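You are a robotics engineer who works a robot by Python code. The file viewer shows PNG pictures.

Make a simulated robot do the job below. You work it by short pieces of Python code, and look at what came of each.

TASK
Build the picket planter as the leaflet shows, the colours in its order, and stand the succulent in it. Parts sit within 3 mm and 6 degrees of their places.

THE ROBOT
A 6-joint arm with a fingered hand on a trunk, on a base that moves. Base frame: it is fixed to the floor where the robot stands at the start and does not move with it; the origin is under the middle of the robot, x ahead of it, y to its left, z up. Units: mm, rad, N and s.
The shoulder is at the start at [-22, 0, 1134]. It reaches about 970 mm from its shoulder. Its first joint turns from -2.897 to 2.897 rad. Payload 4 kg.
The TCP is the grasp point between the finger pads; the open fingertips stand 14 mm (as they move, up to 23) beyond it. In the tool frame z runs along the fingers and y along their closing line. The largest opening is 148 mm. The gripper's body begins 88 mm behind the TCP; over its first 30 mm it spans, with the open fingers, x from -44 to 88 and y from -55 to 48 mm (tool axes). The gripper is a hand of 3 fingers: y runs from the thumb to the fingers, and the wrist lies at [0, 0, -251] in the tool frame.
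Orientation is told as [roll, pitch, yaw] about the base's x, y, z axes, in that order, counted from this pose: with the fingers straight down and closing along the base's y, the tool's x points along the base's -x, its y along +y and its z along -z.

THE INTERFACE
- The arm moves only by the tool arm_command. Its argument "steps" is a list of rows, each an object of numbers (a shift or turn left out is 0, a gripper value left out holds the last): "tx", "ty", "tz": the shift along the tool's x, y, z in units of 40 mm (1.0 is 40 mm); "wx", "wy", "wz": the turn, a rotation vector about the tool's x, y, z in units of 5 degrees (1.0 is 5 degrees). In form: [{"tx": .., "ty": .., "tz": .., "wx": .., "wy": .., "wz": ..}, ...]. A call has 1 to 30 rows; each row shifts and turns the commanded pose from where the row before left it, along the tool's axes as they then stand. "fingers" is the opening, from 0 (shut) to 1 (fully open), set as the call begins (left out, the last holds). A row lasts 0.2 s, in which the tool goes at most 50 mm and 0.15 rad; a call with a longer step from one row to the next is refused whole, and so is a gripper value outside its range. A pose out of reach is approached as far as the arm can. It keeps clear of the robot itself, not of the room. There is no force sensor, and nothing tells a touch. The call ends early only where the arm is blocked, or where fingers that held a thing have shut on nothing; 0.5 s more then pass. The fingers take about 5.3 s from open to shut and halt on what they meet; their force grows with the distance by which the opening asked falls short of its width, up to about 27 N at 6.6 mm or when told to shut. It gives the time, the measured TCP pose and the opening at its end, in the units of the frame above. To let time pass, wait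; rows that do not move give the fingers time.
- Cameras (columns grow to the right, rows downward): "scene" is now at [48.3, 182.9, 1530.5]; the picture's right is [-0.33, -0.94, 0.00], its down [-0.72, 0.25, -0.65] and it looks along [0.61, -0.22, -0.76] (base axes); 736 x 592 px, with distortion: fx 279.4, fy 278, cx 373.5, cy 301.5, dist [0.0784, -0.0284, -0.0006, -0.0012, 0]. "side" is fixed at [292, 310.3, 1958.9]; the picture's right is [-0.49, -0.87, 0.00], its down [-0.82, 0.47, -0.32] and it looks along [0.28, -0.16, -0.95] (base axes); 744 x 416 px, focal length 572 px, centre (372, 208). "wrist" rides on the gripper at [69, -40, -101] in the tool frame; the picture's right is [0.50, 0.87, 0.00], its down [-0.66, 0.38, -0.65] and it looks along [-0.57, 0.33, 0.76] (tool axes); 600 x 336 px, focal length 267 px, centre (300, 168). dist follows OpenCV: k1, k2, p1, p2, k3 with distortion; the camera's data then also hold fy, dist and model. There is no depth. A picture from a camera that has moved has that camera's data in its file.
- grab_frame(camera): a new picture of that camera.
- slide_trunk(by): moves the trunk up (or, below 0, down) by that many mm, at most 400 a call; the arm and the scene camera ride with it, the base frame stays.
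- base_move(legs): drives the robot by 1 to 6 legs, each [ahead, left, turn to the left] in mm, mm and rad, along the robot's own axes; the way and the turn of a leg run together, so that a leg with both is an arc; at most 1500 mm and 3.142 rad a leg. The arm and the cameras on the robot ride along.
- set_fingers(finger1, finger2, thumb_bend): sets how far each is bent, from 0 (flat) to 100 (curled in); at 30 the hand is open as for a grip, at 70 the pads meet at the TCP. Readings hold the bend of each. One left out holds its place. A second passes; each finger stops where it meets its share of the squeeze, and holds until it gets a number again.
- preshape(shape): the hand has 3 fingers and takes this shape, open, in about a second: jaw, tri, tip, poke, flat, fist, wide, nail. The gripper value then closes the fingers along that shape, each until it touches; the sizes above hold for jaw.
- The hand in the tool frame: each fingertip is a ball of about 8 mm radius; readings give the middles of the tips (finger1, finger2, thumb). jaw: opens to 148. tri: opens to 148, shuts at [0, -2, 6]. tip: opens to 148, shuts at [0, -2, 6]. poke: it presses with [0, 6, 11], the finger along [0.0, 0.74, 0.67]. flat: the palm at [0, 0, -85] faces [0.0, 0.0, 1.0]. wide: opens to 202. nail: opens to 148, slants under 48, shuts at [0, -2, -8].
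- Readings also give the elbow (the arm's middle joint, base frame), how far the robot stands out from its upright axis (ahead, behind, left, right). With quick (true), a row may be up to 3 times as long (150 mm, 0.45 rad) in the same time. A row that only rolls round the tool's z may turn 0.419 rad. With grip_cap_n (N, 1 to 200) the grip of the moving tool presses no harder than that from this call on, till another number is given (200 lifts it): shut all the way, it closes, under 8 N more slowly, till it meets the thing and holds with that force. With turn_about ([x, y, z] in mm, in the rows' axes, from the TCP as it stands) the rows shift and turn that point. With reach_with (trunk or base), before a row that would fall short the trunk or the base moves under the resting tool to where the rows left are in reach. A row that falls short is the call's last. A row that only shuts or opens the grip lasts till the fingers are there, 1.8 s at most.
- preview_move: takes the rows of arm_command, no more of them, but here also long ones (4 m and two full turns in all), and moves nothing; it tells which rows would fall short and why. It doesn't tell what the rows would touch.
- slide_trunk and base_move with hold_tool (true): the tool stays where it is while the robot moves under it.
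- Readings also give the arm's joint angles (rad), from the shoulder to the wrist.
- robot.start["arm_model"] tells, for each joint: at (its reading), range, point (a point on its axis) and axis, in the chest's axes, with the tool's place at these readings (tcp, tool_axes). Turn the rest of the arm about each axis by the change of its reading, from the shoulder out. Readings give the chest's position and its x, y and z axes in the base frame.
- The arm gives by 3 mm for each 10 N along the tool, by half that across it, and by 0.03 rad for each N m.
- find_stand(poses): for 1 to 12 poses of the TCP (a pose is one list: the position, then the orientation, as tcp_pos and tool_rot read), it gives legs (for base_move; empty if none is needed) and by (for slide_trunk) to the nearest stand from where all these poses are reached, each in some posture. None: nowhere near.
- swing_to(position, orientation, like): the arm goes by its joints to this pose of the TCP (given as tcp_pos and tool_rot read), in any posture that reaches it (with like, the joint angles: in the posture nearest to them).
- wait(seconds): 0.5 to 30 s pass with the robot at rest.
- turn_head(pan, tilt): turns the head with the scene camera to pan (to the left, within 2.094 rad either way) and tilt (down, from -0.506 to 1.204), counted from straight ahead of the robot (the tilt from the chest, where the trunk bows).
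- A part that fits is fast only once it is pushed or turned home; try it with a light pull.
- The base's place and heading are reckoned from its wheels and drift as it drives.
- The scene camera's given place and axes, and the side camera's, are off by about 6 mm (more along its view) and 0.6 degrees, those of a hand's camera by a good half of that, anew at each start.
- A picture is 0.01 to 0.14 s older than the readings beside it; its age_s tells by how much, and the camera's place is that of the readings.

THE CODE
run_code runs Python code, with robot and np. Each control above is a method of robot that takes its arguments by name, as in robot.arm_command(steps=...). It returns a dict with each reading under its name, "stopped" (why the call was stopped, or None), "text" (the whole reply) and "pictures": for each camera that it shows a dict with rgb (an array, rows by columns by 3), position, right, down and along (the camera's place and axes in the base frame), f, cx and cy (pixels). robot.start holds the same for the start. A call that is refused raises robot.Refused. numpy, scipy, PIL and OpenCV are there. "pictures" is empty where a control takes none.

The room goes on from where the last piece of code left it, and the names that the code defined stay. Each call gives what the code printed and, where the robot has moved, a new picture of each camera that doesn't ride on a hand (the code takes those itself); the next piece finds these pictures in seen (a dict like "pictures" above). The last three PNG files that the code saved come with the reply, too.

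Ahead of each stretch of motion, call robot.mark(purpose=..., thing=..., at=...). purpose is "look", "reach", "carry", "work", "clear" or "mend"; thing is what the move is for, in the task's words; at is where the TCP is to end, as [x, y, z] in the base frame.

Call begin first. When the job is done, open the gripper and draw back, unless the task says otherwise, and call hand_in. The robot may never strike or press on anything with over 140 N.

Request:
begin()

```text
The code runs in /workdir/runs/start0.
t: 0.0
tcp_pos: [328.6, -107.5, 1099.4]
tool_rot: [0.0, -0.001, 0.0]
finger_gap: 147.9
shape: jaw
bend: [30.0, 30.0, 30.0]
fingertips: [[70.6, 40.5, 5.8], [-71.1, 40.6, 6.0], [0.4, -82.2, 5.8]]
joint angles: [0.323, -0.072, 0.0, 2.098, 0.047, 0.997, -1.918]
elbow: [36.6, -7.5, 1507.7]
trunk travel left (down, up): [-282.0, 34.0]
robot x, y, heading: [-2.2, 0.9, -0.0]
stands out: [411.0, 272.0, 354.0, 260.0]
chest position: [-52.4, -0.6, 1136.9]
chest axes: [[0.9923, 0.0, -0.1237], [0.0, 1.0, 0.0], [0.1237, 0.0, 0.9923]]
head pan, tilt: [-0.34, 0.864]
at 0 s; pictures: scene, side
```

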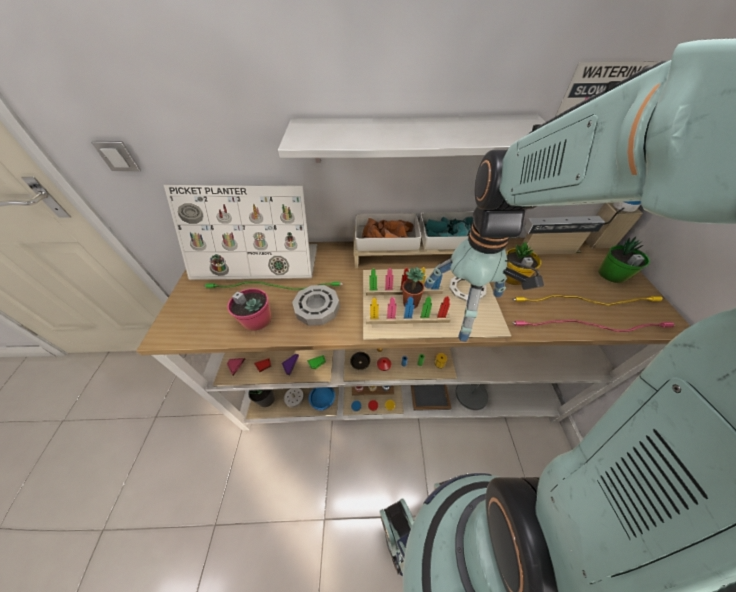

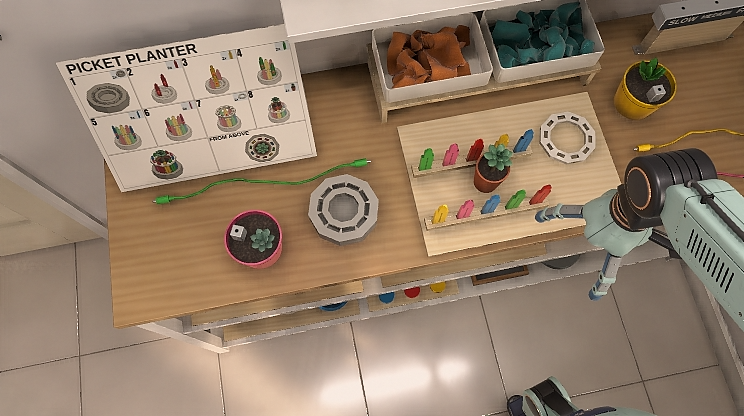

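```python
from PIL import Image
import cv2
print(robot.start.keys())
print(robot.start['arm_model'])
for k,v in robot.start['pictures'].items():
    print(k,{a:b for a,b in v.items() if a!='rgb'})
def crop(p,box,s,name):
    im=Image.fromarray(p['rgb'] if isinstance(p,dict) else p).crop(box)
    im=im.resize((int(im.width*s),int(im.height*s)),Image.BICUBIC); im.save(name)
S=robot.start['pictures']
crop(S['side'],(50,20,330,200),5,'a.png')
crop(S['side'],(290,80,630,270),4,'b.png')
r=robot.grab_frame(camera='wrist')
print(r['text'])
Image.fromarray(r['pictures']['wrist']['rgb']).save('c.png')
```

```text
dict_keys(['stopped', 'text', 't', 'tcp_pos', 'tool_rot', 'finger_gap', 'shape', 'bend', 'fingertips', 'joint angles', 'elbow', 'trunk travel left (down, up)', 'robot x, y, heading', 'stands out', 'chest position', 'chest axes', 'head pan, tilt', 'pictures', 'arm_model'])
{'at': [0.32358, -0.07086, 0.0, 2.09789, 0.04695, 0.99728, -1.91742], 'range': [[-2.86234, 2.86234], [-1.46608, 2.05949], [0.0, 0.0], [0.03491, 2.56563], [-2.86234, 2.86234], [-2.00713, 2.00713], [-3.00197, 3.00197]], 'point': [[30.0, 0.0, -167.5], [30.0, 0.0, 0.0], [22.5, 2.5, 112.0], [40.8, -3.6, 376.2], [150.8, -40.5, 361.6], [350.8, -107.6, 258.0], [359.5, -107.6, 188.6]], 'axis': [[0.0, 0.0, -1.0], [0.318, 0.9481, 0.0], [0.0, 0.0, 0.0], [0.318, 0.9481, 0.0], [0.8512, -0.2854, -0.4405], [0.3372, 0.9405, 0.0421], [0.1239, 0.0, -0.9923]], 'slides': [False, False, False, False, False, False, False], 'tcp': [381.9, -107.6, 9.3], 'tool_axes': [[-0.9923, 0.0, -0.1239], [0.0, 1.0, 0.0], [0.1239, 0.0, -0.9923]]}
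scene {'position': array([  48.3,  182.9, 1530.5]), 'right': array([-0.3334, -0.9428,  0.    ]), 'down': array([-0.717 ,  0.2535, -0.6493]), 'along': array([ 0.6122, -0.2165, -0.7605]), 'f': 279.4, 'cx': 373.5, 'cy': 301.5, 'fy': 278.0, 'dist': array([ 0.0784, -0.0284, -0.0006, -0.0012,  0.    ]), 'model': 'radial', 'age_s': 0.116}
wrist {'position': array([ 260.2, -148.8, 1200.8]), 'right': array([-5.00e-01,  8.66e-01,  6.00e-04]), 'down': array([0.6553, 0.3778, 0.654 ]), 'along': array([ 0.5662,  0.3274, -0.7565]), 'f': 266.8, 'cx': 300.0, 'cy': 168.0, 'age_s': 0.141}
side {'position': array([ 292. ,  310.3, 1958.9]), 'right': array([-0.4922, -0.8705,  0.    ]), 'down': array([-0.8242,  0.466 , -0.3218]), 'along': array([ 0.2801, -0.1584, -0.9468]), 'f': 571.5, 'cx': 372.0, 'cy': 208.0, 'age_s': 0.125}
taken
at 0 s; pictures: a.png, b.png, c.png
```

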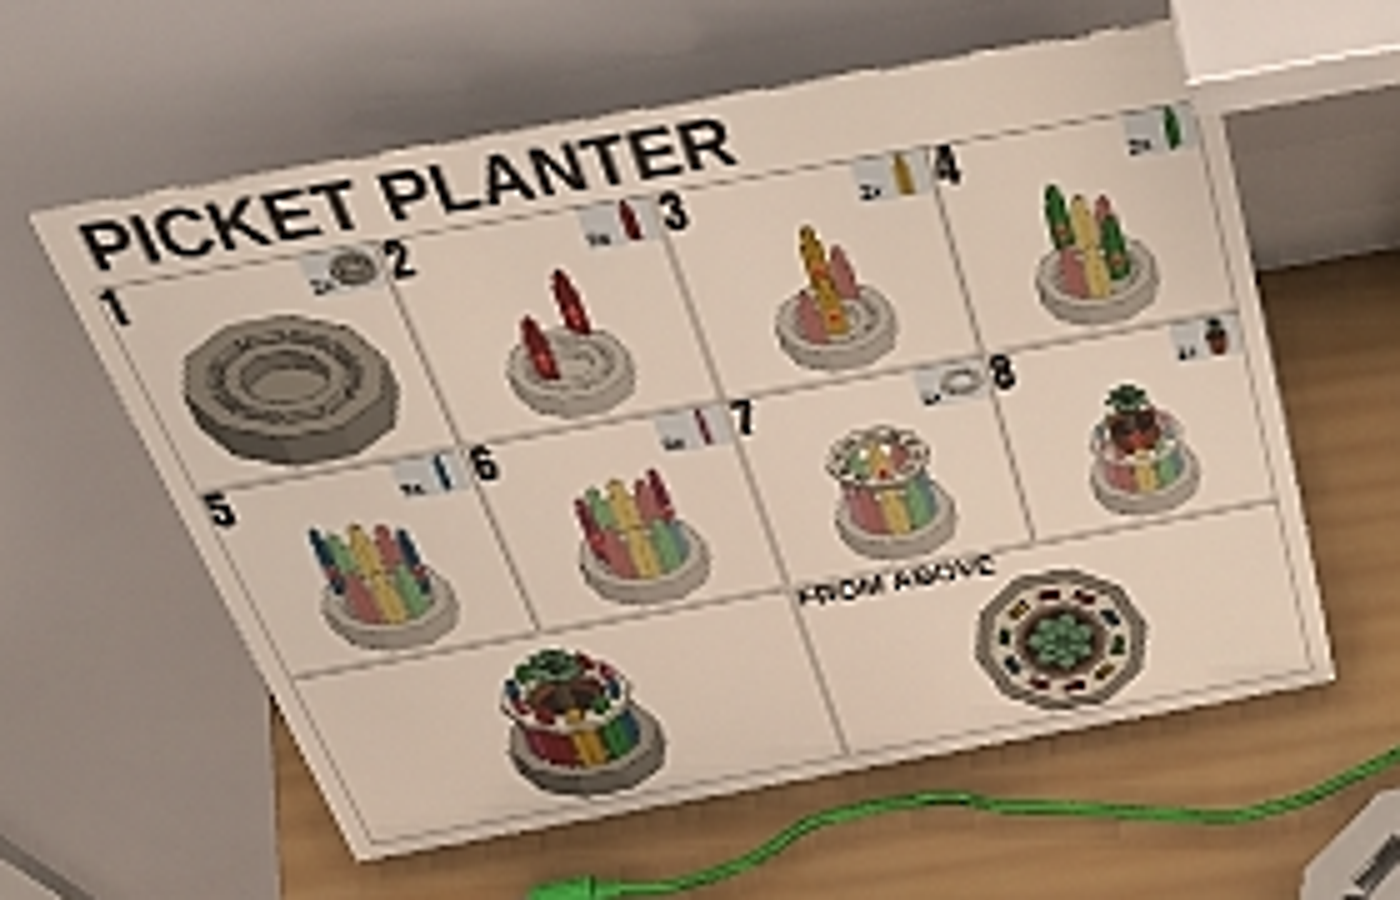

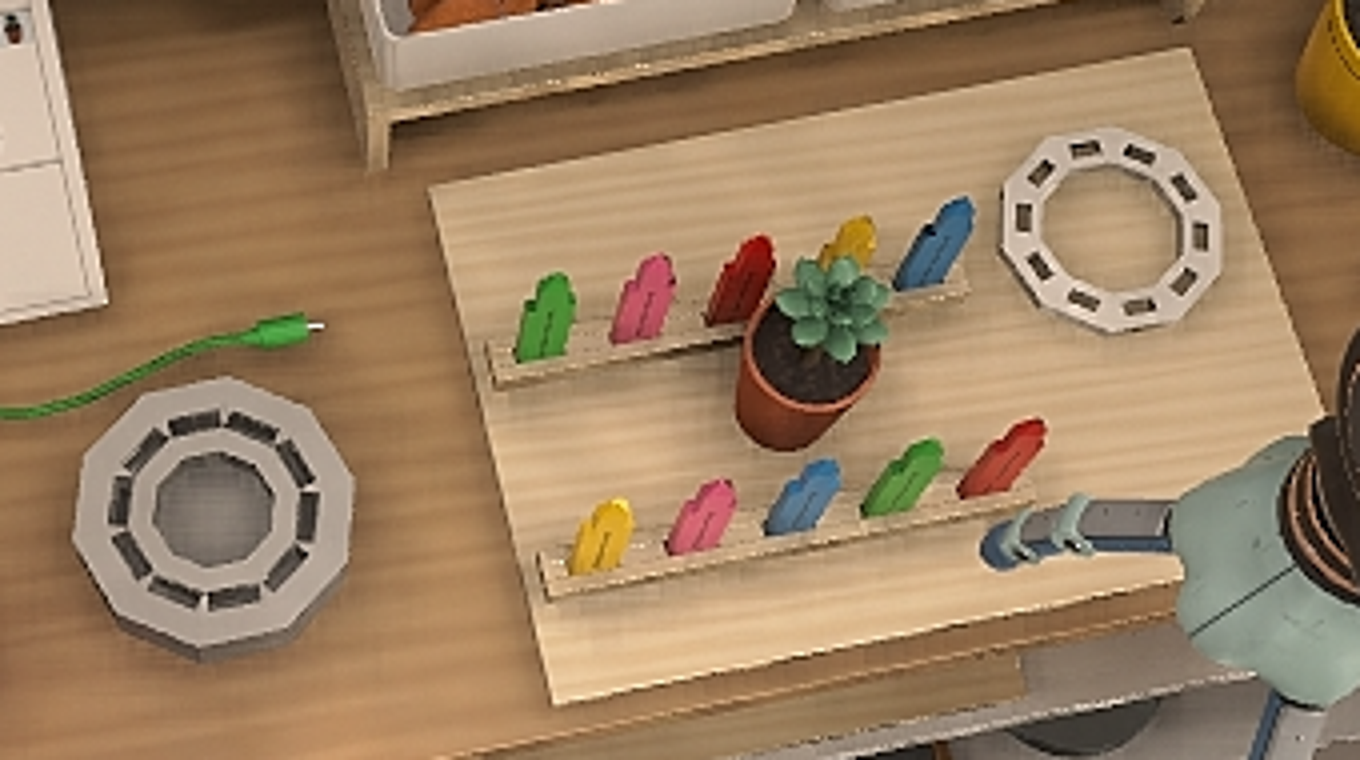

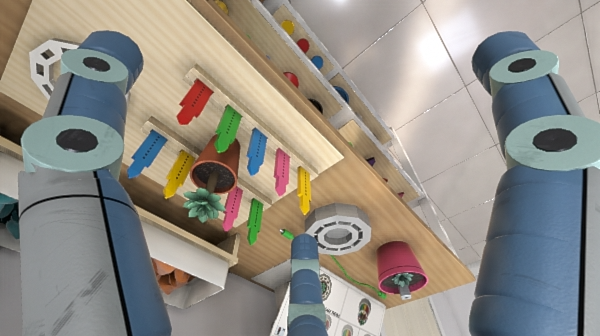

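```python
def grab(cam,n=1):
    ims=[]
    for i in range(n):
        p=robot.grab_frame(camera=cam)['pictures'][cam]; ims.append(p['rgb'].astype(float))
    p=dict(p); p['rgb']=np.clip(np.mean(ims,0)+.5,0,255).astype(np.uint8); p['std']=np.std(ims,0).mean()
    return p
side0=grab('side',8); scene0=grab('scene',8); wrist0=grab('wrist',8)
print(side0['std'],scene0['std'],wrist0['std'])
crop(side0,(200,115,300,175),12,'a.png')
crop(scene0,(160,175,330,290),8,'b.png')
crop(wrist0,(110,50,390,270),5,'c.png')
```

```text
0.6881409953608755 0.690898850430282 5.13038368718657
at 0 s; pictures: a.png, b.png, c.png
```

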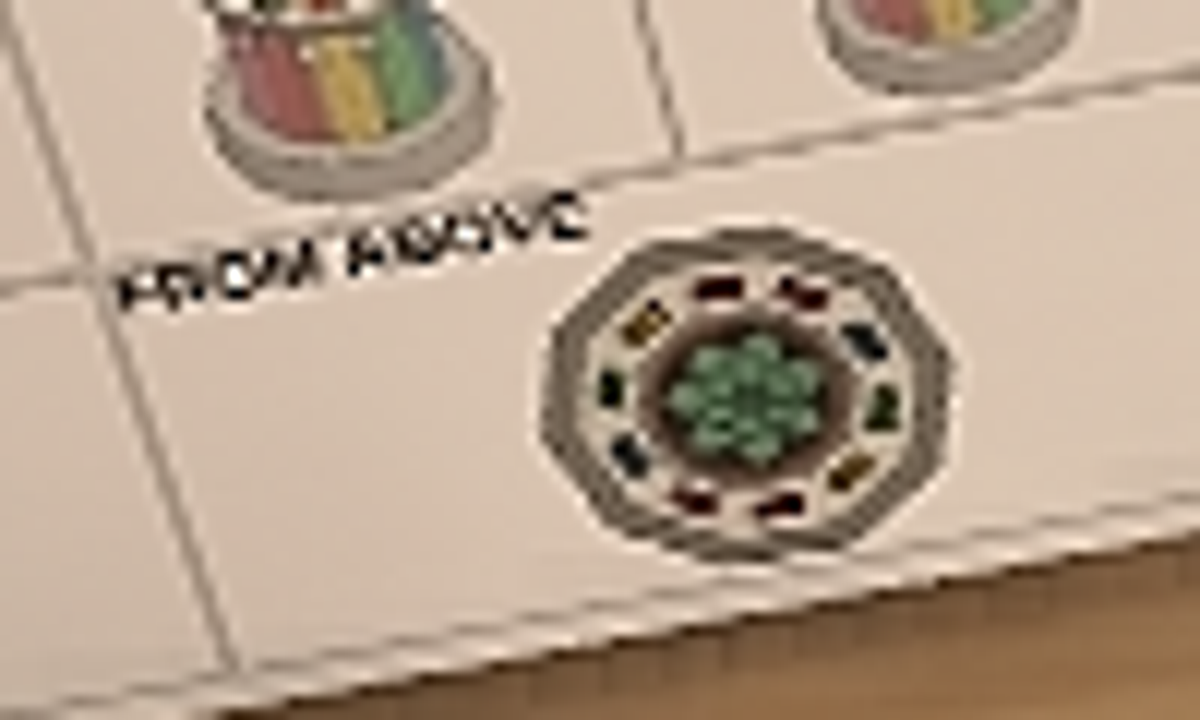

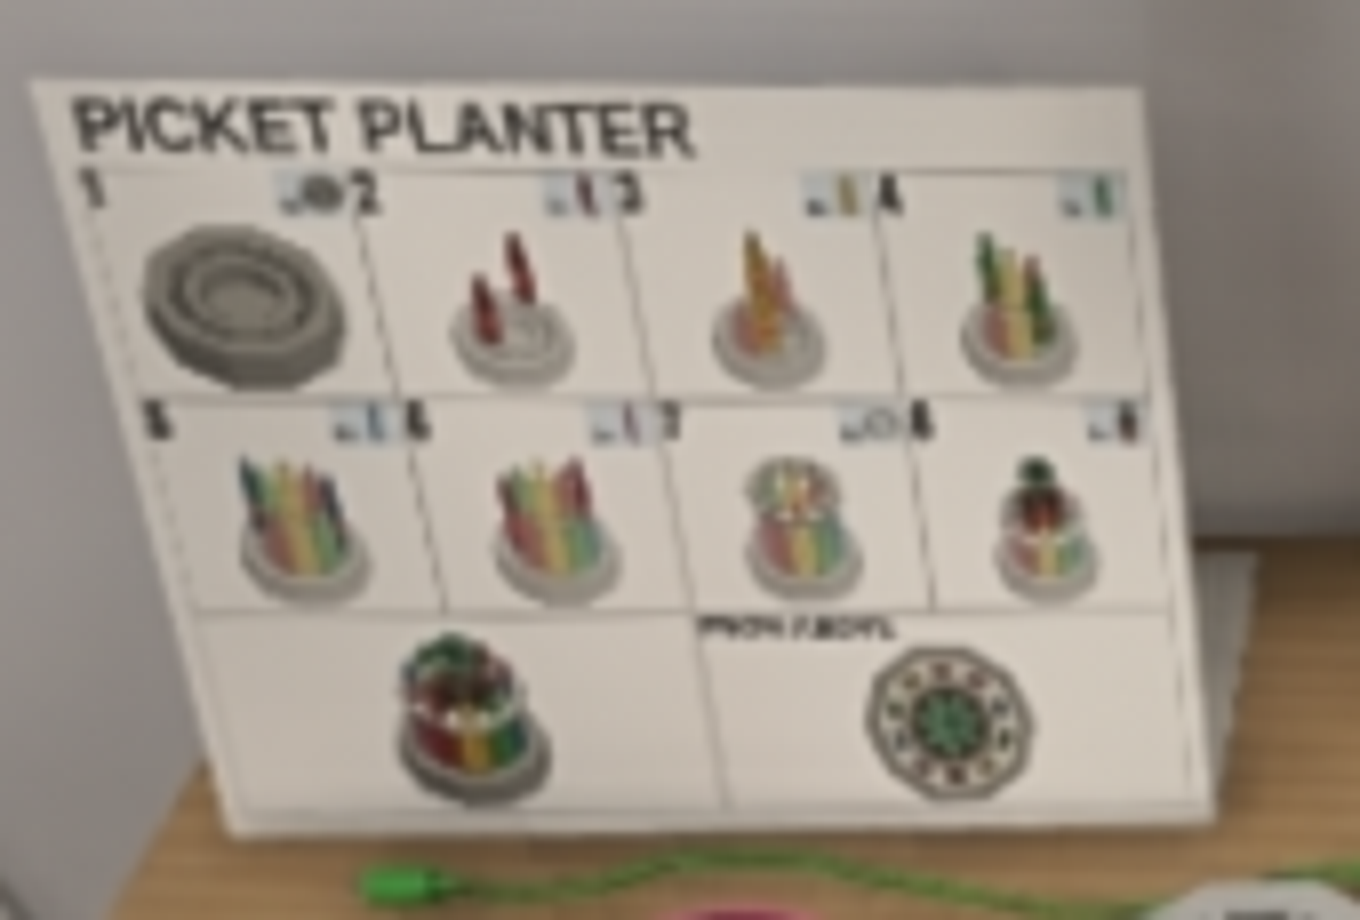

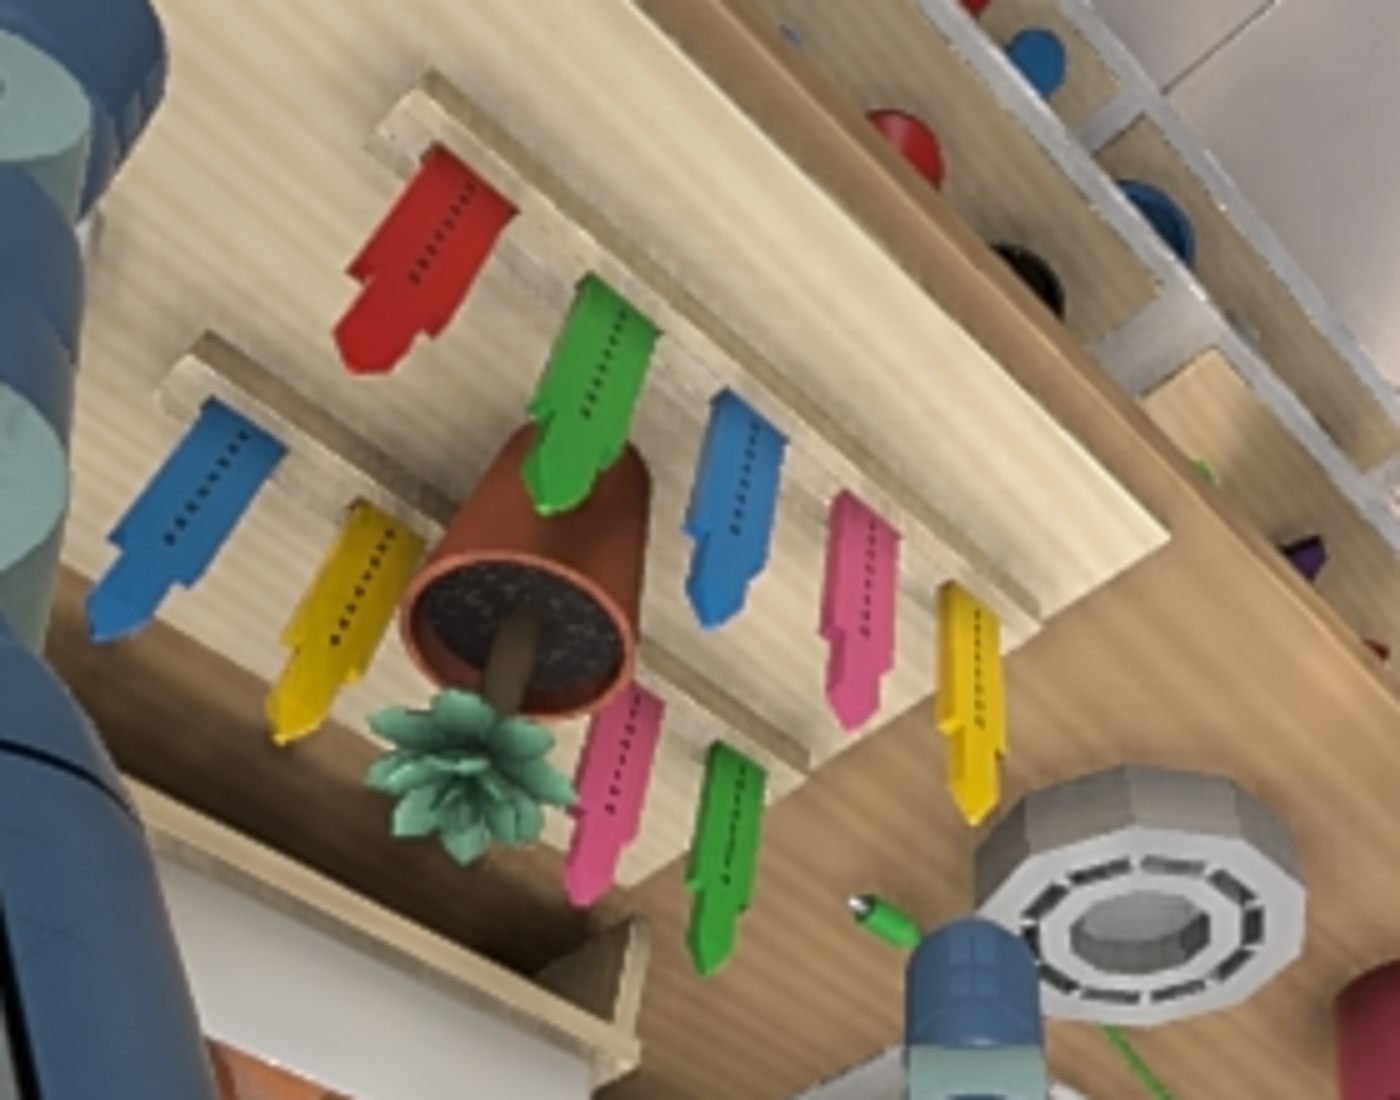

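```python
from scipy.spatial.transform import Rotation as Rot
from scipy.optimize import least_squares
from PIL import ImageDraw
np.set_printoptions(precision=2,suppress=True,linewidth=160)
def camR(p):
    R=np.array([p['right'],p['down'],p['along']],float)
    u,s,vt=np.linalg.svd(R); return u@vt
def proj(p,X):
    X=np.atleast_2d(np.array(X,float)); c=(X-p['position'])@camR(p).T
    x=c[:,0]/c[:,2]; y=c[:,1]/c[:,2]
    if 'dist' in p and p['dist'] is not None:
        k1,k2,p1,p2,k3=p['dist']; r2=x*x+y*y; f=1+k1*r2+k2*r2**2+k3*r2**3
        x,y=x*f+2*p1*x*y+p2*(r2+2*x*x), y*f+p1*(r2+2*y*y)+2*p2*x*y
    return np.stack([p['f']*x+p['cx'],p.get('fy',p['f'])*y+p['cy']],1)
def ray(p,uv):
    x=(uv[0]-p['cx'])/p['f']; y=(uv[1]-p['cy'])/p.get('fy',p['f'])
    if 'dist' in p and p['dist'] is not None:
        x,y=cv2.undistortPoints(np.array([[[x,y]]],float),np.eye(3),np.array(p['dist'],float))[0,0]
    d=camR(p).T@np.array([x,y,1]); return d/np.linalg.norm(d)
def onz(p,uv,z):
    d=ray(p,uv); return p['position']+d*(z-p['position'][2])/d[2]
def tri(obs):
    A=np.zeros((3,3));b=np.zeros(3)
    for p,uv in obs:
        d=ray(p,uv);M=np.eye(3)-np.outer(d,d);A+=M;b+=M@p['position']
    X=np.linalg.solve(A,b)
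    return X,[np.round(proj(p,X)[0]-uv,1) for p,uv in obs]
s4=lambda u,v:np.array([290+u/4,80+v/4]); w5=lambda u,v:np.array([110+u/5,50+v/5])
pairs={'Y1':((617,500),(975,822)),'P1':((723,481),(852,728)),'B1':((828,461),(710,626)),'G1':((933,441),(546,514)),'R1':((1037,421),(356,372)),
'G2':((557,274),(708,974)),'P2':((660,256),(580,905)),'R2':((763,237),None),'Y2':((864,217),(282,742)),'B2':((965,199),(97,640)),
'board':((555,705),(1170,536)),'base':((214,510),(1140,930)),'plant':((836,300),(465,795))}
for k,(a,b) in pairs.items():
    if b: print(k,*tri([(side0,s4(*a)),(wrist0,w5(*b))]))
crop(scene0,(280,250,520,350),6,'a.png')
crop(side0,(300,165,390,250),12,'b.png')
crop(side0,(530,100,610,175),12,'c.png')
```

```text
Y1 [532.1   17.75 939.68] [array([ 0.1, -0.3]), array([ 0.3, -0.2])]
P1 [516.4  -32.22 936.69] [array([ 0.1, -0.5]), array([ 0.6, -0.3])]
B1 [501.07 -82.45 934.97] [array([ 0.3, -0.8]), array([ 1.1, -0.5])]
G1 [ 485.17 -132.45  935.64] [array([ 0.5, -1.2]), array([ 2. , -0.7])]
R1 [ 469.55 -183.6   932.73] [array([ 0.8, -1.3]), array([ 2.6, -0.6])]
G2 [646.6  -19.56 939.64] [array([ 0.4, -0.9]), array([ 1. , -0.5])]
P2 [630.95 -70.05 938.72] [array([ 0.7, -1.4]), array([ 1.9, -0.7])]
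Y2 [ 599.14 -169.87  938.7 ] [array([ 1.2, -1.5]), array([ 2.8, -0.7])]
B2 [ 582.78 -220.26  938.29] [array([ 1.7, -1.8]), array([ 4.1, -0.5])]
board [480.59  70.64 823.25] [array([-0. , -0.1]), array([ 0.1, -0. ])]
base [649.97 174.7  852.46] [array([ 0.1, -0.6]), array([ 0.5, -0.3])]
plant [ 561.61 -121.02  965.22] [array([ 0.9, -1.5]), array([ 2.5, -0.8])]
at 0 s; pictures: a.png, b.png, c.png
```

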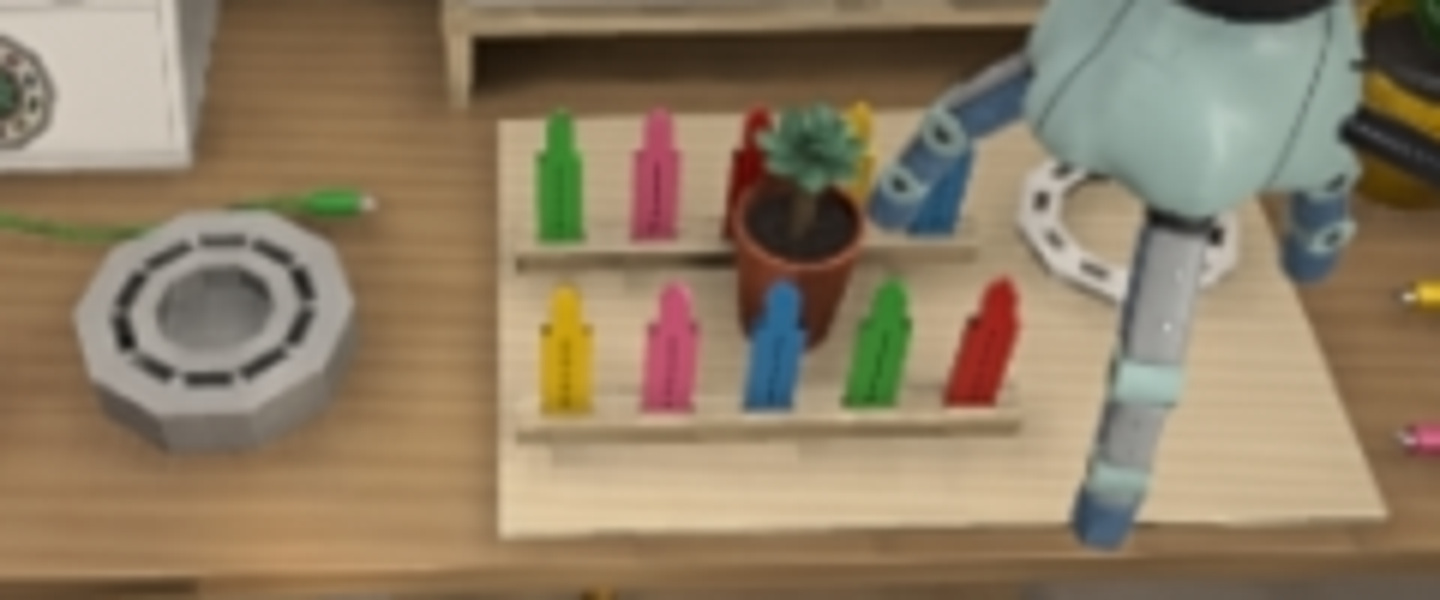

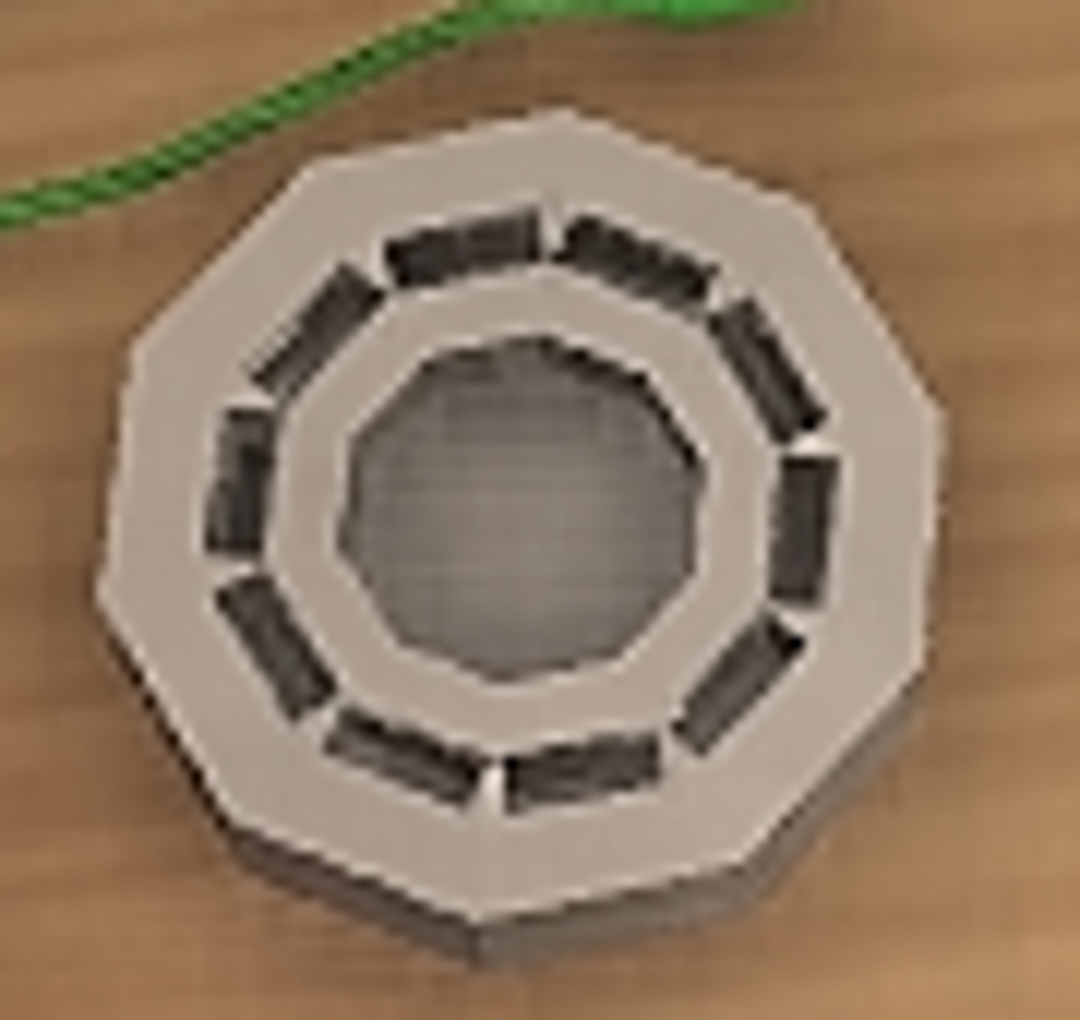

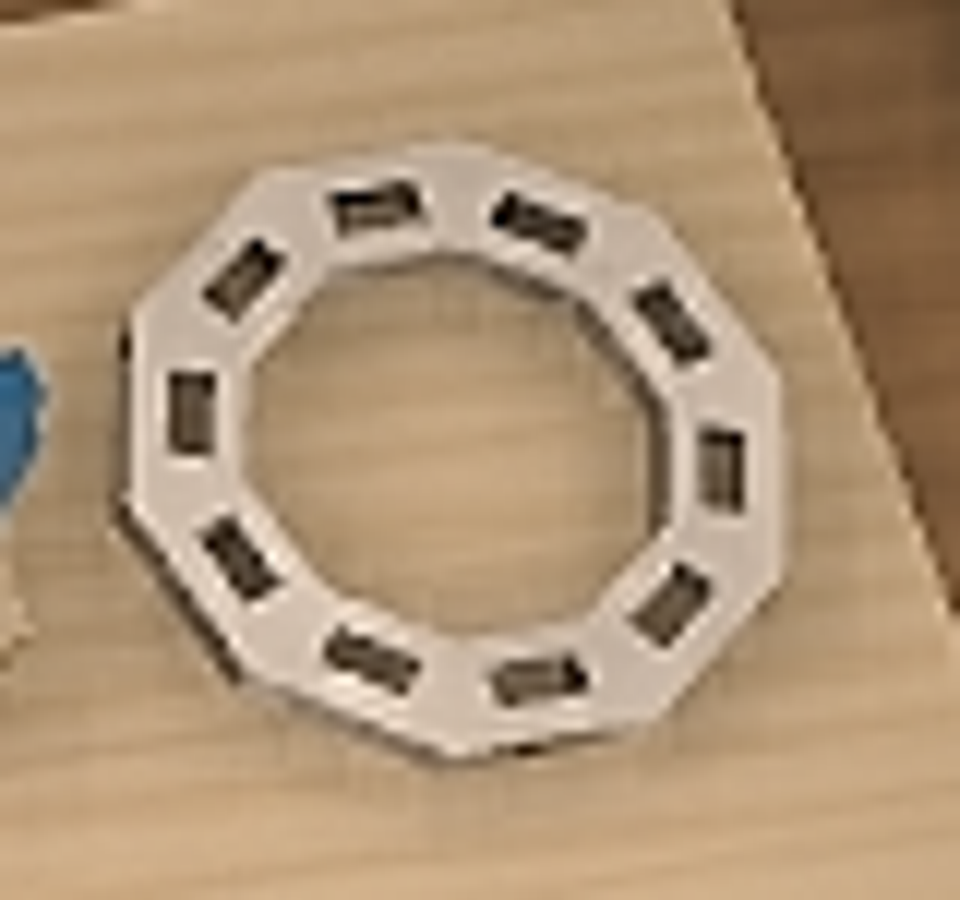

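```python
r=robot.grab_frame(camera='wrist'); print(r.keys()); print({a:b for a,b in r['pictures']['wrist'].items() if a!='rgb'})
print(repr(r['pictures']['wrist']['right'].tolist()), robot.start['tcp_pos'], robot.start['tool_rot'])
R0=np.diag([-1.,1,-1])
def rpy2R(rpy): return Rot.from_euler('xyz',rpy).as_matrix()@R0
def R2rpy(R): return Rot.from_matrix(R@R0.T).as_euler('xyz')
wrist0=grab('wrist',24)
T0=(np.array(robot.start['tcp_pos']),rpy2R(robot.start['tool_rot']))
ct=T0[1].T@(wrist0['position']-T0[0]); print(ct)
for uv in [(96,63),(75,140)]:
    d=T0[1].T@ray(wrist0,uv)
    for x in (8,10,12): print(uv,ct+d*(x-ct[0])/d[0])
crop(wrist0,(115,60,275,210),8,'a.png')
crop(scene0,(410,220,530,350),8,'b.png')
crop(side0,(520,170,680,310),7,'c.png')
```

```text
dict_keys(['stopped', 'text', 'taken', 'pictures'])
{'position': array([ 260.2, -148.8, 1200.8]), 'right': array([-0.5 ,  0.87,  0.  ]), 'down': array([0.66, 0.38, 0.65]), 'along': array([ 0.57,  0.33, -0.76]), 'f': 266.8, 'cx': 300.0, 'cy': 168.0, 'age_s': 0.141}
[-0.5, 0.866, 0.0006] [328.6, -107.5, 1099.4] [0.0, -0.001, 0.0]
[  68.3   -41.3  -101.47]
(96, 63) [  8.   -83.58 -12.71]
(96, 63) [ 10.   -82.18 -15.65]
(96, 63) [ 12.   -80.77 -18.6 ]
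(75, 140) [  8.   -70.37 -47.19]
(75, 140) [ 10.   -69.4  -48.99]
(75, 140) [ 12.   -68.44 -50.79]
at 0 s; pictures: a.png, b.png, c.png
```

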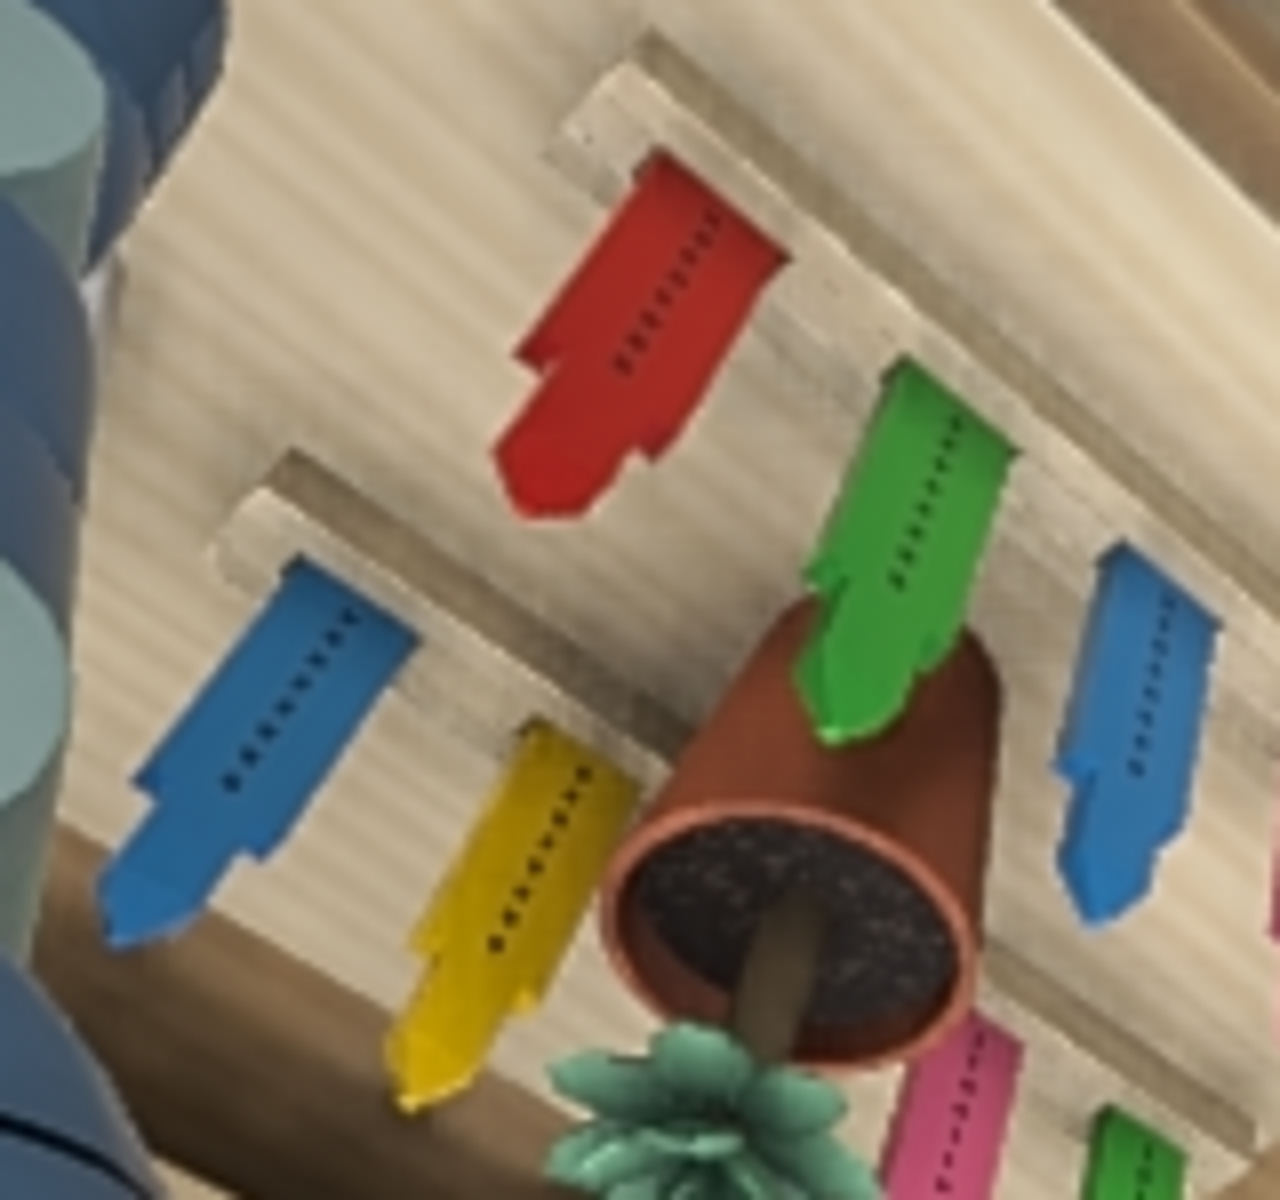

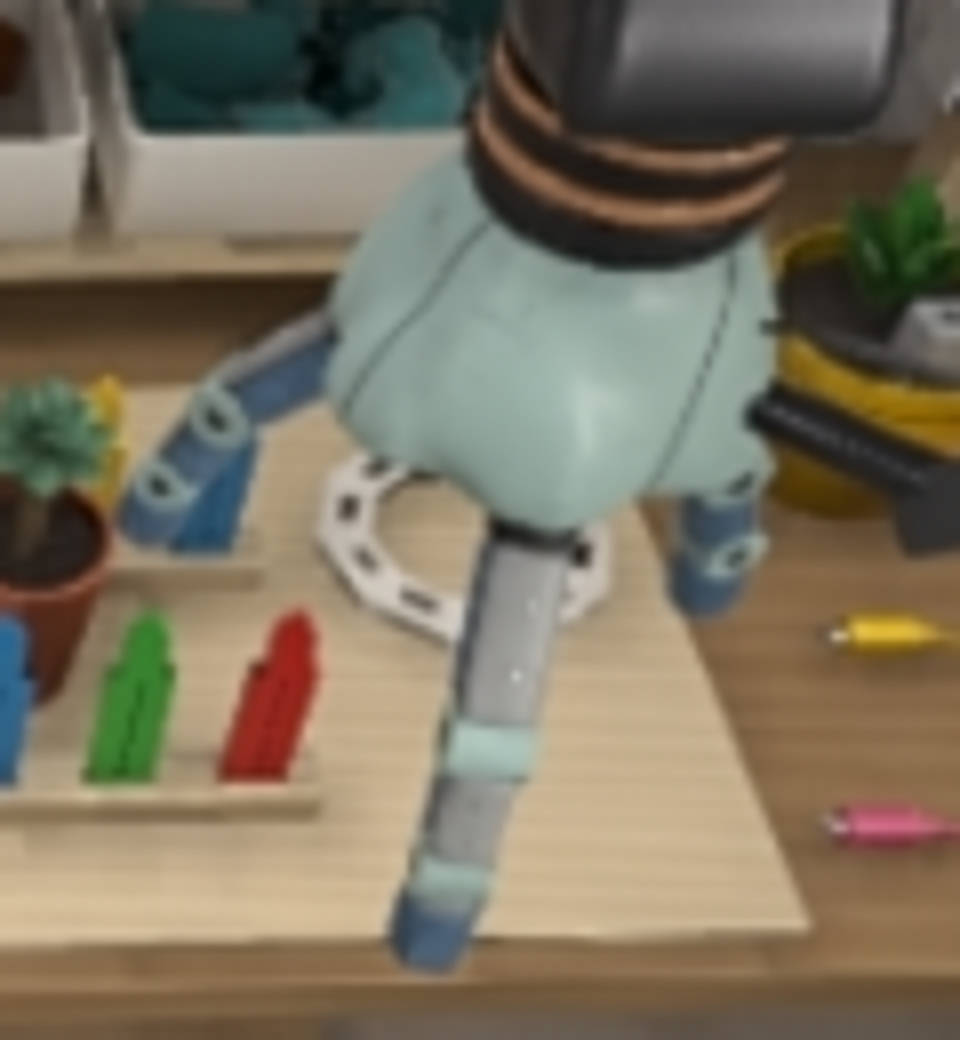

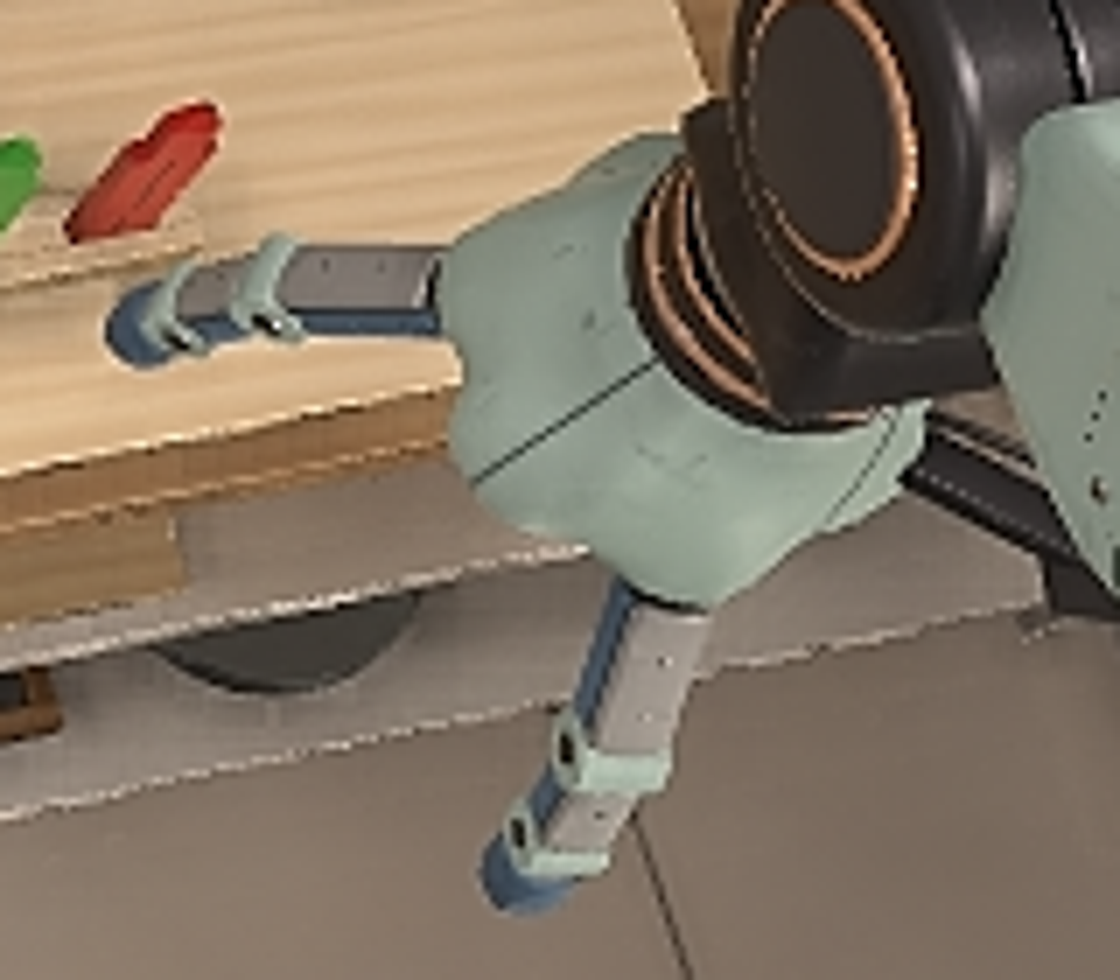

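```python
lib = r'''
import numpy as np, cv2
from scipy.spatial.transform import Rotation as Rot
from scipy.spatial import ConvexHull
from scipy.ndimage import map_coordinates
from PIL import Image, ImageDraw
class Par(dict):
    log=None
    def __getitem__(s,k):
        if s.log is not None: s.log.add(k)
        return dict.__getitem__(s,k)
P=Par(); PRI={}; V={}
def addp(k,v,sig):
    v=np.array(v,float); P[k]=v.copy(); PRI[k]=(v.copy(),np.broadcast_to(np.array(sig,float),v.shape).copy())
def rv(v): return cv2.Rodrigues(np.array(v,float))[0]
def Rz(a): c,s=np.cos(a),np.sin(a); return np.array([[c,-s,0],[s,c,0],[0,0,1.]])
def toolpose(v):
    d=P['T_'+v['T']]; return v['tcp']+d[:3], rv(d[3:])@v['Rt']
def cam(v):
    k=v['cam']; c=P['c_'+k]
    if k=='wrist':
        t,R=toolpose(v); pos=t+R@(v['cpos']+c[:3]); Rc=rv(c[3:6])@v['cR']@R.T
    else:
        pos=v['cpos']+c[:3]; Rc=rv(c[3:6])@v['cR']
        if 'H' in v:
            h=P['H_'+v['H']]; pos=pos+h[:3]; Rc=rv(h[3:])@Rc
    return pos,Rc,1+c[6]
def pj(v,X,C=None):
    pos,Rc,fs=C or cam(v); c=(np.atleast_2d(X)-pos)@Rc.T
    z=np.maximum(c[:,2],1e-3); x=c[:,0]/z; y=c[:,1]/z
    if v.get('dist') is not None:
        k1,k2,p1,p2,k3=v['dist']; r2=x*x+y*y; f=1+k1*r2+k2*r2**2+k3*r2**3
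        x,y=x*f+2*p1*x*y+p2*(r2+2*x*x), y*f+p1*(r2+2*y*y)+2*p2*x*y
    return np.stack([v['f']*fs*x+v['cx'],v['fy']*fs*y+v['cy']],1)
def vray(v,uv):
    pos,Rc,fs=cam(v); x=(uv[0]-v['cx'])/v['f']/fs; y=(uv[1]-v['cy'])/v['fy']/fs
    if v.get('dist') is not None:
        x,y=cv2.undistortPoints(np.array([[[x,y]]],float),np.eye(3),np.array(v['dist'],float))[0,0]
    d=Rc.T@np.array([x,y,1]); return pos,d/np.linalg.norm(d)
def vonz(v,uv,z):
    o,d=vray(v,uv); return o+d*(z-o[2])/d[2]
def vtri(obs):
    A=np.zeros((3,3));b=np.zeros(3)
    for v,uv in obs:
        o,d=vray(v,uv);M=np.eye(3)-np.outer(d,d);A+=M;b+=M@o
    X=np.linalg.solve(A,b); return X,[np.round(pj(v,X)[0]-uv,1) for v,uv in obs]
def solve(blocks,free=None,it=4,hub=1.5,cov=False):
    deps=[]
    for b in blocks:
        P.log=set(); b(); d=P.log; P.log=None
        deps.append(sorted(k for k in d if free is None or free(k)))
    keys=sorted(set(k for d in deps for k in d)); off={}; n=0
    for k in keys: off[k]=n; n+=len(P[k])
    for _ in range(it):
        H=np.zeros((n,n)); g=np.zeros(n); allr=[]
        for k in keys:
            m,s=PRI[k]; sl=np.arange(off[k],off[k]+len(m)); H[sl,sl]+=1/s**2; g[sl]+=(P[k]-m)/s**2
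        for b,d in zip(blocks,deps):
            if not d: continue
            r=b(); allr.append(r); w=1/(1+(r/hub)**2) if not getattr(b,'plain',0) else np.ones(len(r))
            w=w*getattr(b,'w',1.); J=[];ix=[]
            for k in d:
                a=P[k]
                for i in range(len(a)):
                    if PRI[k][1][i]<1e-7: continue
                    e=1e-6; a[i]+=e; J.append((b()-r)/e); a[i]-=e; ix.append(off[k]+i)
            J=np.array(J); ix=np.array(ix); H[np.ix_(ix,ix)]+=(J*w)@J.T; g[ix]+=(J*w)@r
        dx=-np.linalg.solve(H,g)
        for k in keys: P[k]+=dx[off[k]:off[k]+len(P[k])]
    sd=np.sqrt(np.diag(np.linalg.inv(H)))
    return {k:sd[off[k]:off[k]+len(P[k])] for k in keys}, float(np.median(np.abs(np.concatenate(allr))))
'''
exec(lib)
CW_POS=np.array([69.3,-40,-101.]); CW_R=camR(wrist0)@T0[1]
print(CW_R.round(4).tolist())
def addview(name,p,cam_,T=None,st=None,H=None):
    v=dict(name=name,cam=cam_,rgb=p['rgb'],f=p['f'],fy=p.get('fy',p['f']),cx=p['cx'],cy=p['cy'],dist=p.get('dist'),raw={a:b for a,b in p.items() if a!='rgb'})
    if st is not None:
        v['T']=T; v['tcp']=np.array(st['tcp_pos'],float); v['Rt']=rpy2R(st['tool_rot']); v['tips']=np.array(st['fingertips'])
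        if 'T_'+T not in P: addp('T_'+T,np.zeros(6),[.5,.5,.5,.002,.002,.002])
    if cam_=='wrist': v['cpos']=CW_POS; v['cR']=CW_R
    else: v['cpos']=np.array(p['position']); v['cR']=camR(p)
    if H:
        v['H']=H; addp('H_'+H,np.zeros(6),[1,1,1,.003,.003,.003])
    V[name]=v; return v
addp('c_wrist',np.zeros(7),[3,3,3,.006,.006,.006,.003])
addp('c_side',np.zeros(7),[6,6,10,.011,.011,.011,.003])
addp('c_scene',np.zeros(7),[8,6,8,.011,.011,.011,.003])
addview('w0',wrist0,'wrist','0',robot.start); addview('s0',side0,'side','0',robot.start); addview('h0',scene0,'scene','0',robot.start)
h6=lambda u,v:np.array([280+u/6,250+v/6])
hp={'Y1':(567,284),'P1':(677,282),'B1':(786,281),'G1':(893,279),'R1':(1005,278),'G2':(562,109),'P2':(660,108),'R2':(761,106),'Y2':(862,102),'board':(500,535),'base':(215,308),'plant':(815,140)}
blocks=[]
def ptblock(k,vn,uv,s=0.5):
    return lambda:(pj(V[vn],P['X_'+k])[0]-uv)/s
for k,(a,b) in pairs.items():
    obs=[('s0',s4(*a))]+([('w0',w5(*b))] if b else [])+([('h0',h6(*hp[k]))] if k in hp else [])
    addp('X_'+k,vtri([(V[n],uv) for n,uv in obs])[0],100)
    blocks+=[ptblock(k,n,uv) for n,uv in obs]
sd,m=solve(blocks,it=10,hub=3); print(m)
for k in P: print(k,P[k].round(4).tolist() if k[0]!='X' else P[k])
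```

```text
[[0.5, 0.866, -0.0011], [-0.656, 0.3779, -0.6534], [-0.5654, 0.3274, 0.757]]
0.2288408722708084
c_wrist [-1.5972, 0.1127, 0.3413, 0.0002, -0.0003, -0.0015, 0.0001]
c_side [-2.468, -1.2885, -3.7674, -0.0019, -0.0089, -0.0021, 0.0002]
c_scene [-6.2557, 0.9336, 4.3056, 0.0047, 0.0004, 0.0014, -0.0007]
T_0 [0.0444, 0.0031, -0.0094, 0.0001, 0.0001, -0.0001]
X_Y1 [522.28  11.81 949.86]
X_P1 [506.19 -36.86 948.51]
X_B1 [490.49 -85.42 948.26]
X_G1 [ 474.56 -133.41  950.08]
X_R1 [ 458.35 -182.04  949.41]
X_G2 [634.65 -24.66 949.15]
X_P2 [619.12 -73.7  948.78]
X_R2 [ 602.01 -121.56  950.87]
X_Y2 [ 586.9  -170.59  950.24]
X_B2 [ 570.77 -219.58  950.15]
X_board [472.02  63.48 837.61]
X_base [639.19 165.51 862.85]
X_plant [ 550.05 -123.25  975.79]
at 0 s; pictures: none, as the robot has not moved
```

```python
w8=lambda u,v:np.array([115+u/8,60+v/8])
d=P['X_Y1']-P['X_R1']+P['X_G2']-P['X_B2']; d[2]=0; tt=d/np.linalg.norm(d); nn=np.array([tt[1],-tt[0],0]); print(tt,np.degrees(np.arctan2(nn[1],nn[0])))
def onplane(v,uv,p0,n):
    o,d=vray(v,uv); return o+d*((p0-o)@n)/(d@n)
for uv in [(662,148),(790,257),(515,354),(550,372),(494,452),(525,517),(582,517),(635,452),(655,462),(675,440)]:
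    X=onplane(V['w0'],w8(*uv),P['X_R1']-3.5*nn,nn); print(uv,round((X-P['X_R1'])@tt,1),X[2].round(1))
b12=lambda u,v:np.array([300+u/12,165+v/12])
c=vonz(V['s0'],b12(521,511),863);print(c)
for uv in [(560,105),(945,410),(485,925),(95,595),(540,335),(705,470),(785,455),(838,458),(825,610),(770,600)]:
    X=vonz(V['s0'],b12(*uv),863)-c; print(uv,np.hypot(*X[:2]).round(1),np.degrees(np.arctan2(X[1],X[0])).round(1))
r12=lambda u,v:np.array([530+u/12,100+v/12])
c=vonz(V['s0'],r12(457,442),843);print(c)
for uv in [(455,140),(785,380),(785,570),(455,755),(130,490),(455,250),(670,410),(700,425),(747,428),(745,515),(698,510)]:
    X=vonz(V['s0'],r12(*uv),843)-c; print(uv,np.hypot(*X[:2]).round(1),np.degrees(np.arctan2(X[1],X[0])).round(1))
print('rim',vtri([(V['w0'],w8(790,935)),(V['h0'],h6(800,220)),(V['s0'],s4(812,348))]))
```

```text
[0.31 0.95 0.  ] -18.198437725247217
(662, 148) -13.3 854.6
(790, 257) 12.4 854.7
(515, 354) -13.2 926.5
(550, 372) -8.2 924.8
(494, 452) -8.4 947.4
(525, 517) -0.9 954.7
(582, 517) 5.2 947.4
(635, 452) 6.8 927.8
(655, 462) 9.8 926.7
(675, 440) 10.7 919.2
[638.93 165.98 863.  ]
(560, 105) 73.9 -34.0
(945, 410) 73.7 -105.4
(485, 925) 72.3 146.5
(95, 595) 72.6 72.2
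(540, 335) 31.7 -34.7
(705, 470) 31.8 -106.3
(785, 455) 45.5 -106.9
(838, 458) 54.2 -109.6
(825, 610) 54.1 -138.5
(770, 600) 44.8 -140.2
[ 547.45 -334.94  843.  ]
(455, 140) 61.2 -35.8
(785, 380) 61.9 -108.1
(785, 570) 61.2 -143.9
(455, 755) 61.5 143.6
(130, 490) 60.5 69.5
(455, 250) 38.6 -35.6
(670, 410) 39.7 -110.3
(700, 425) 44.3 -115.2
(747, 428) 52.7 -116.5
(745, 515) 52.0 -135.6
(698, 510) 43.8 -137.4
rim (array([ 550.44, -124.1 ,  916.32]), [array([-0.1,  0.2]), array([0.1, 0.1]), array([-0.1, -0. ])])
at 0 s; pictures: none, as the robot has not moved
```

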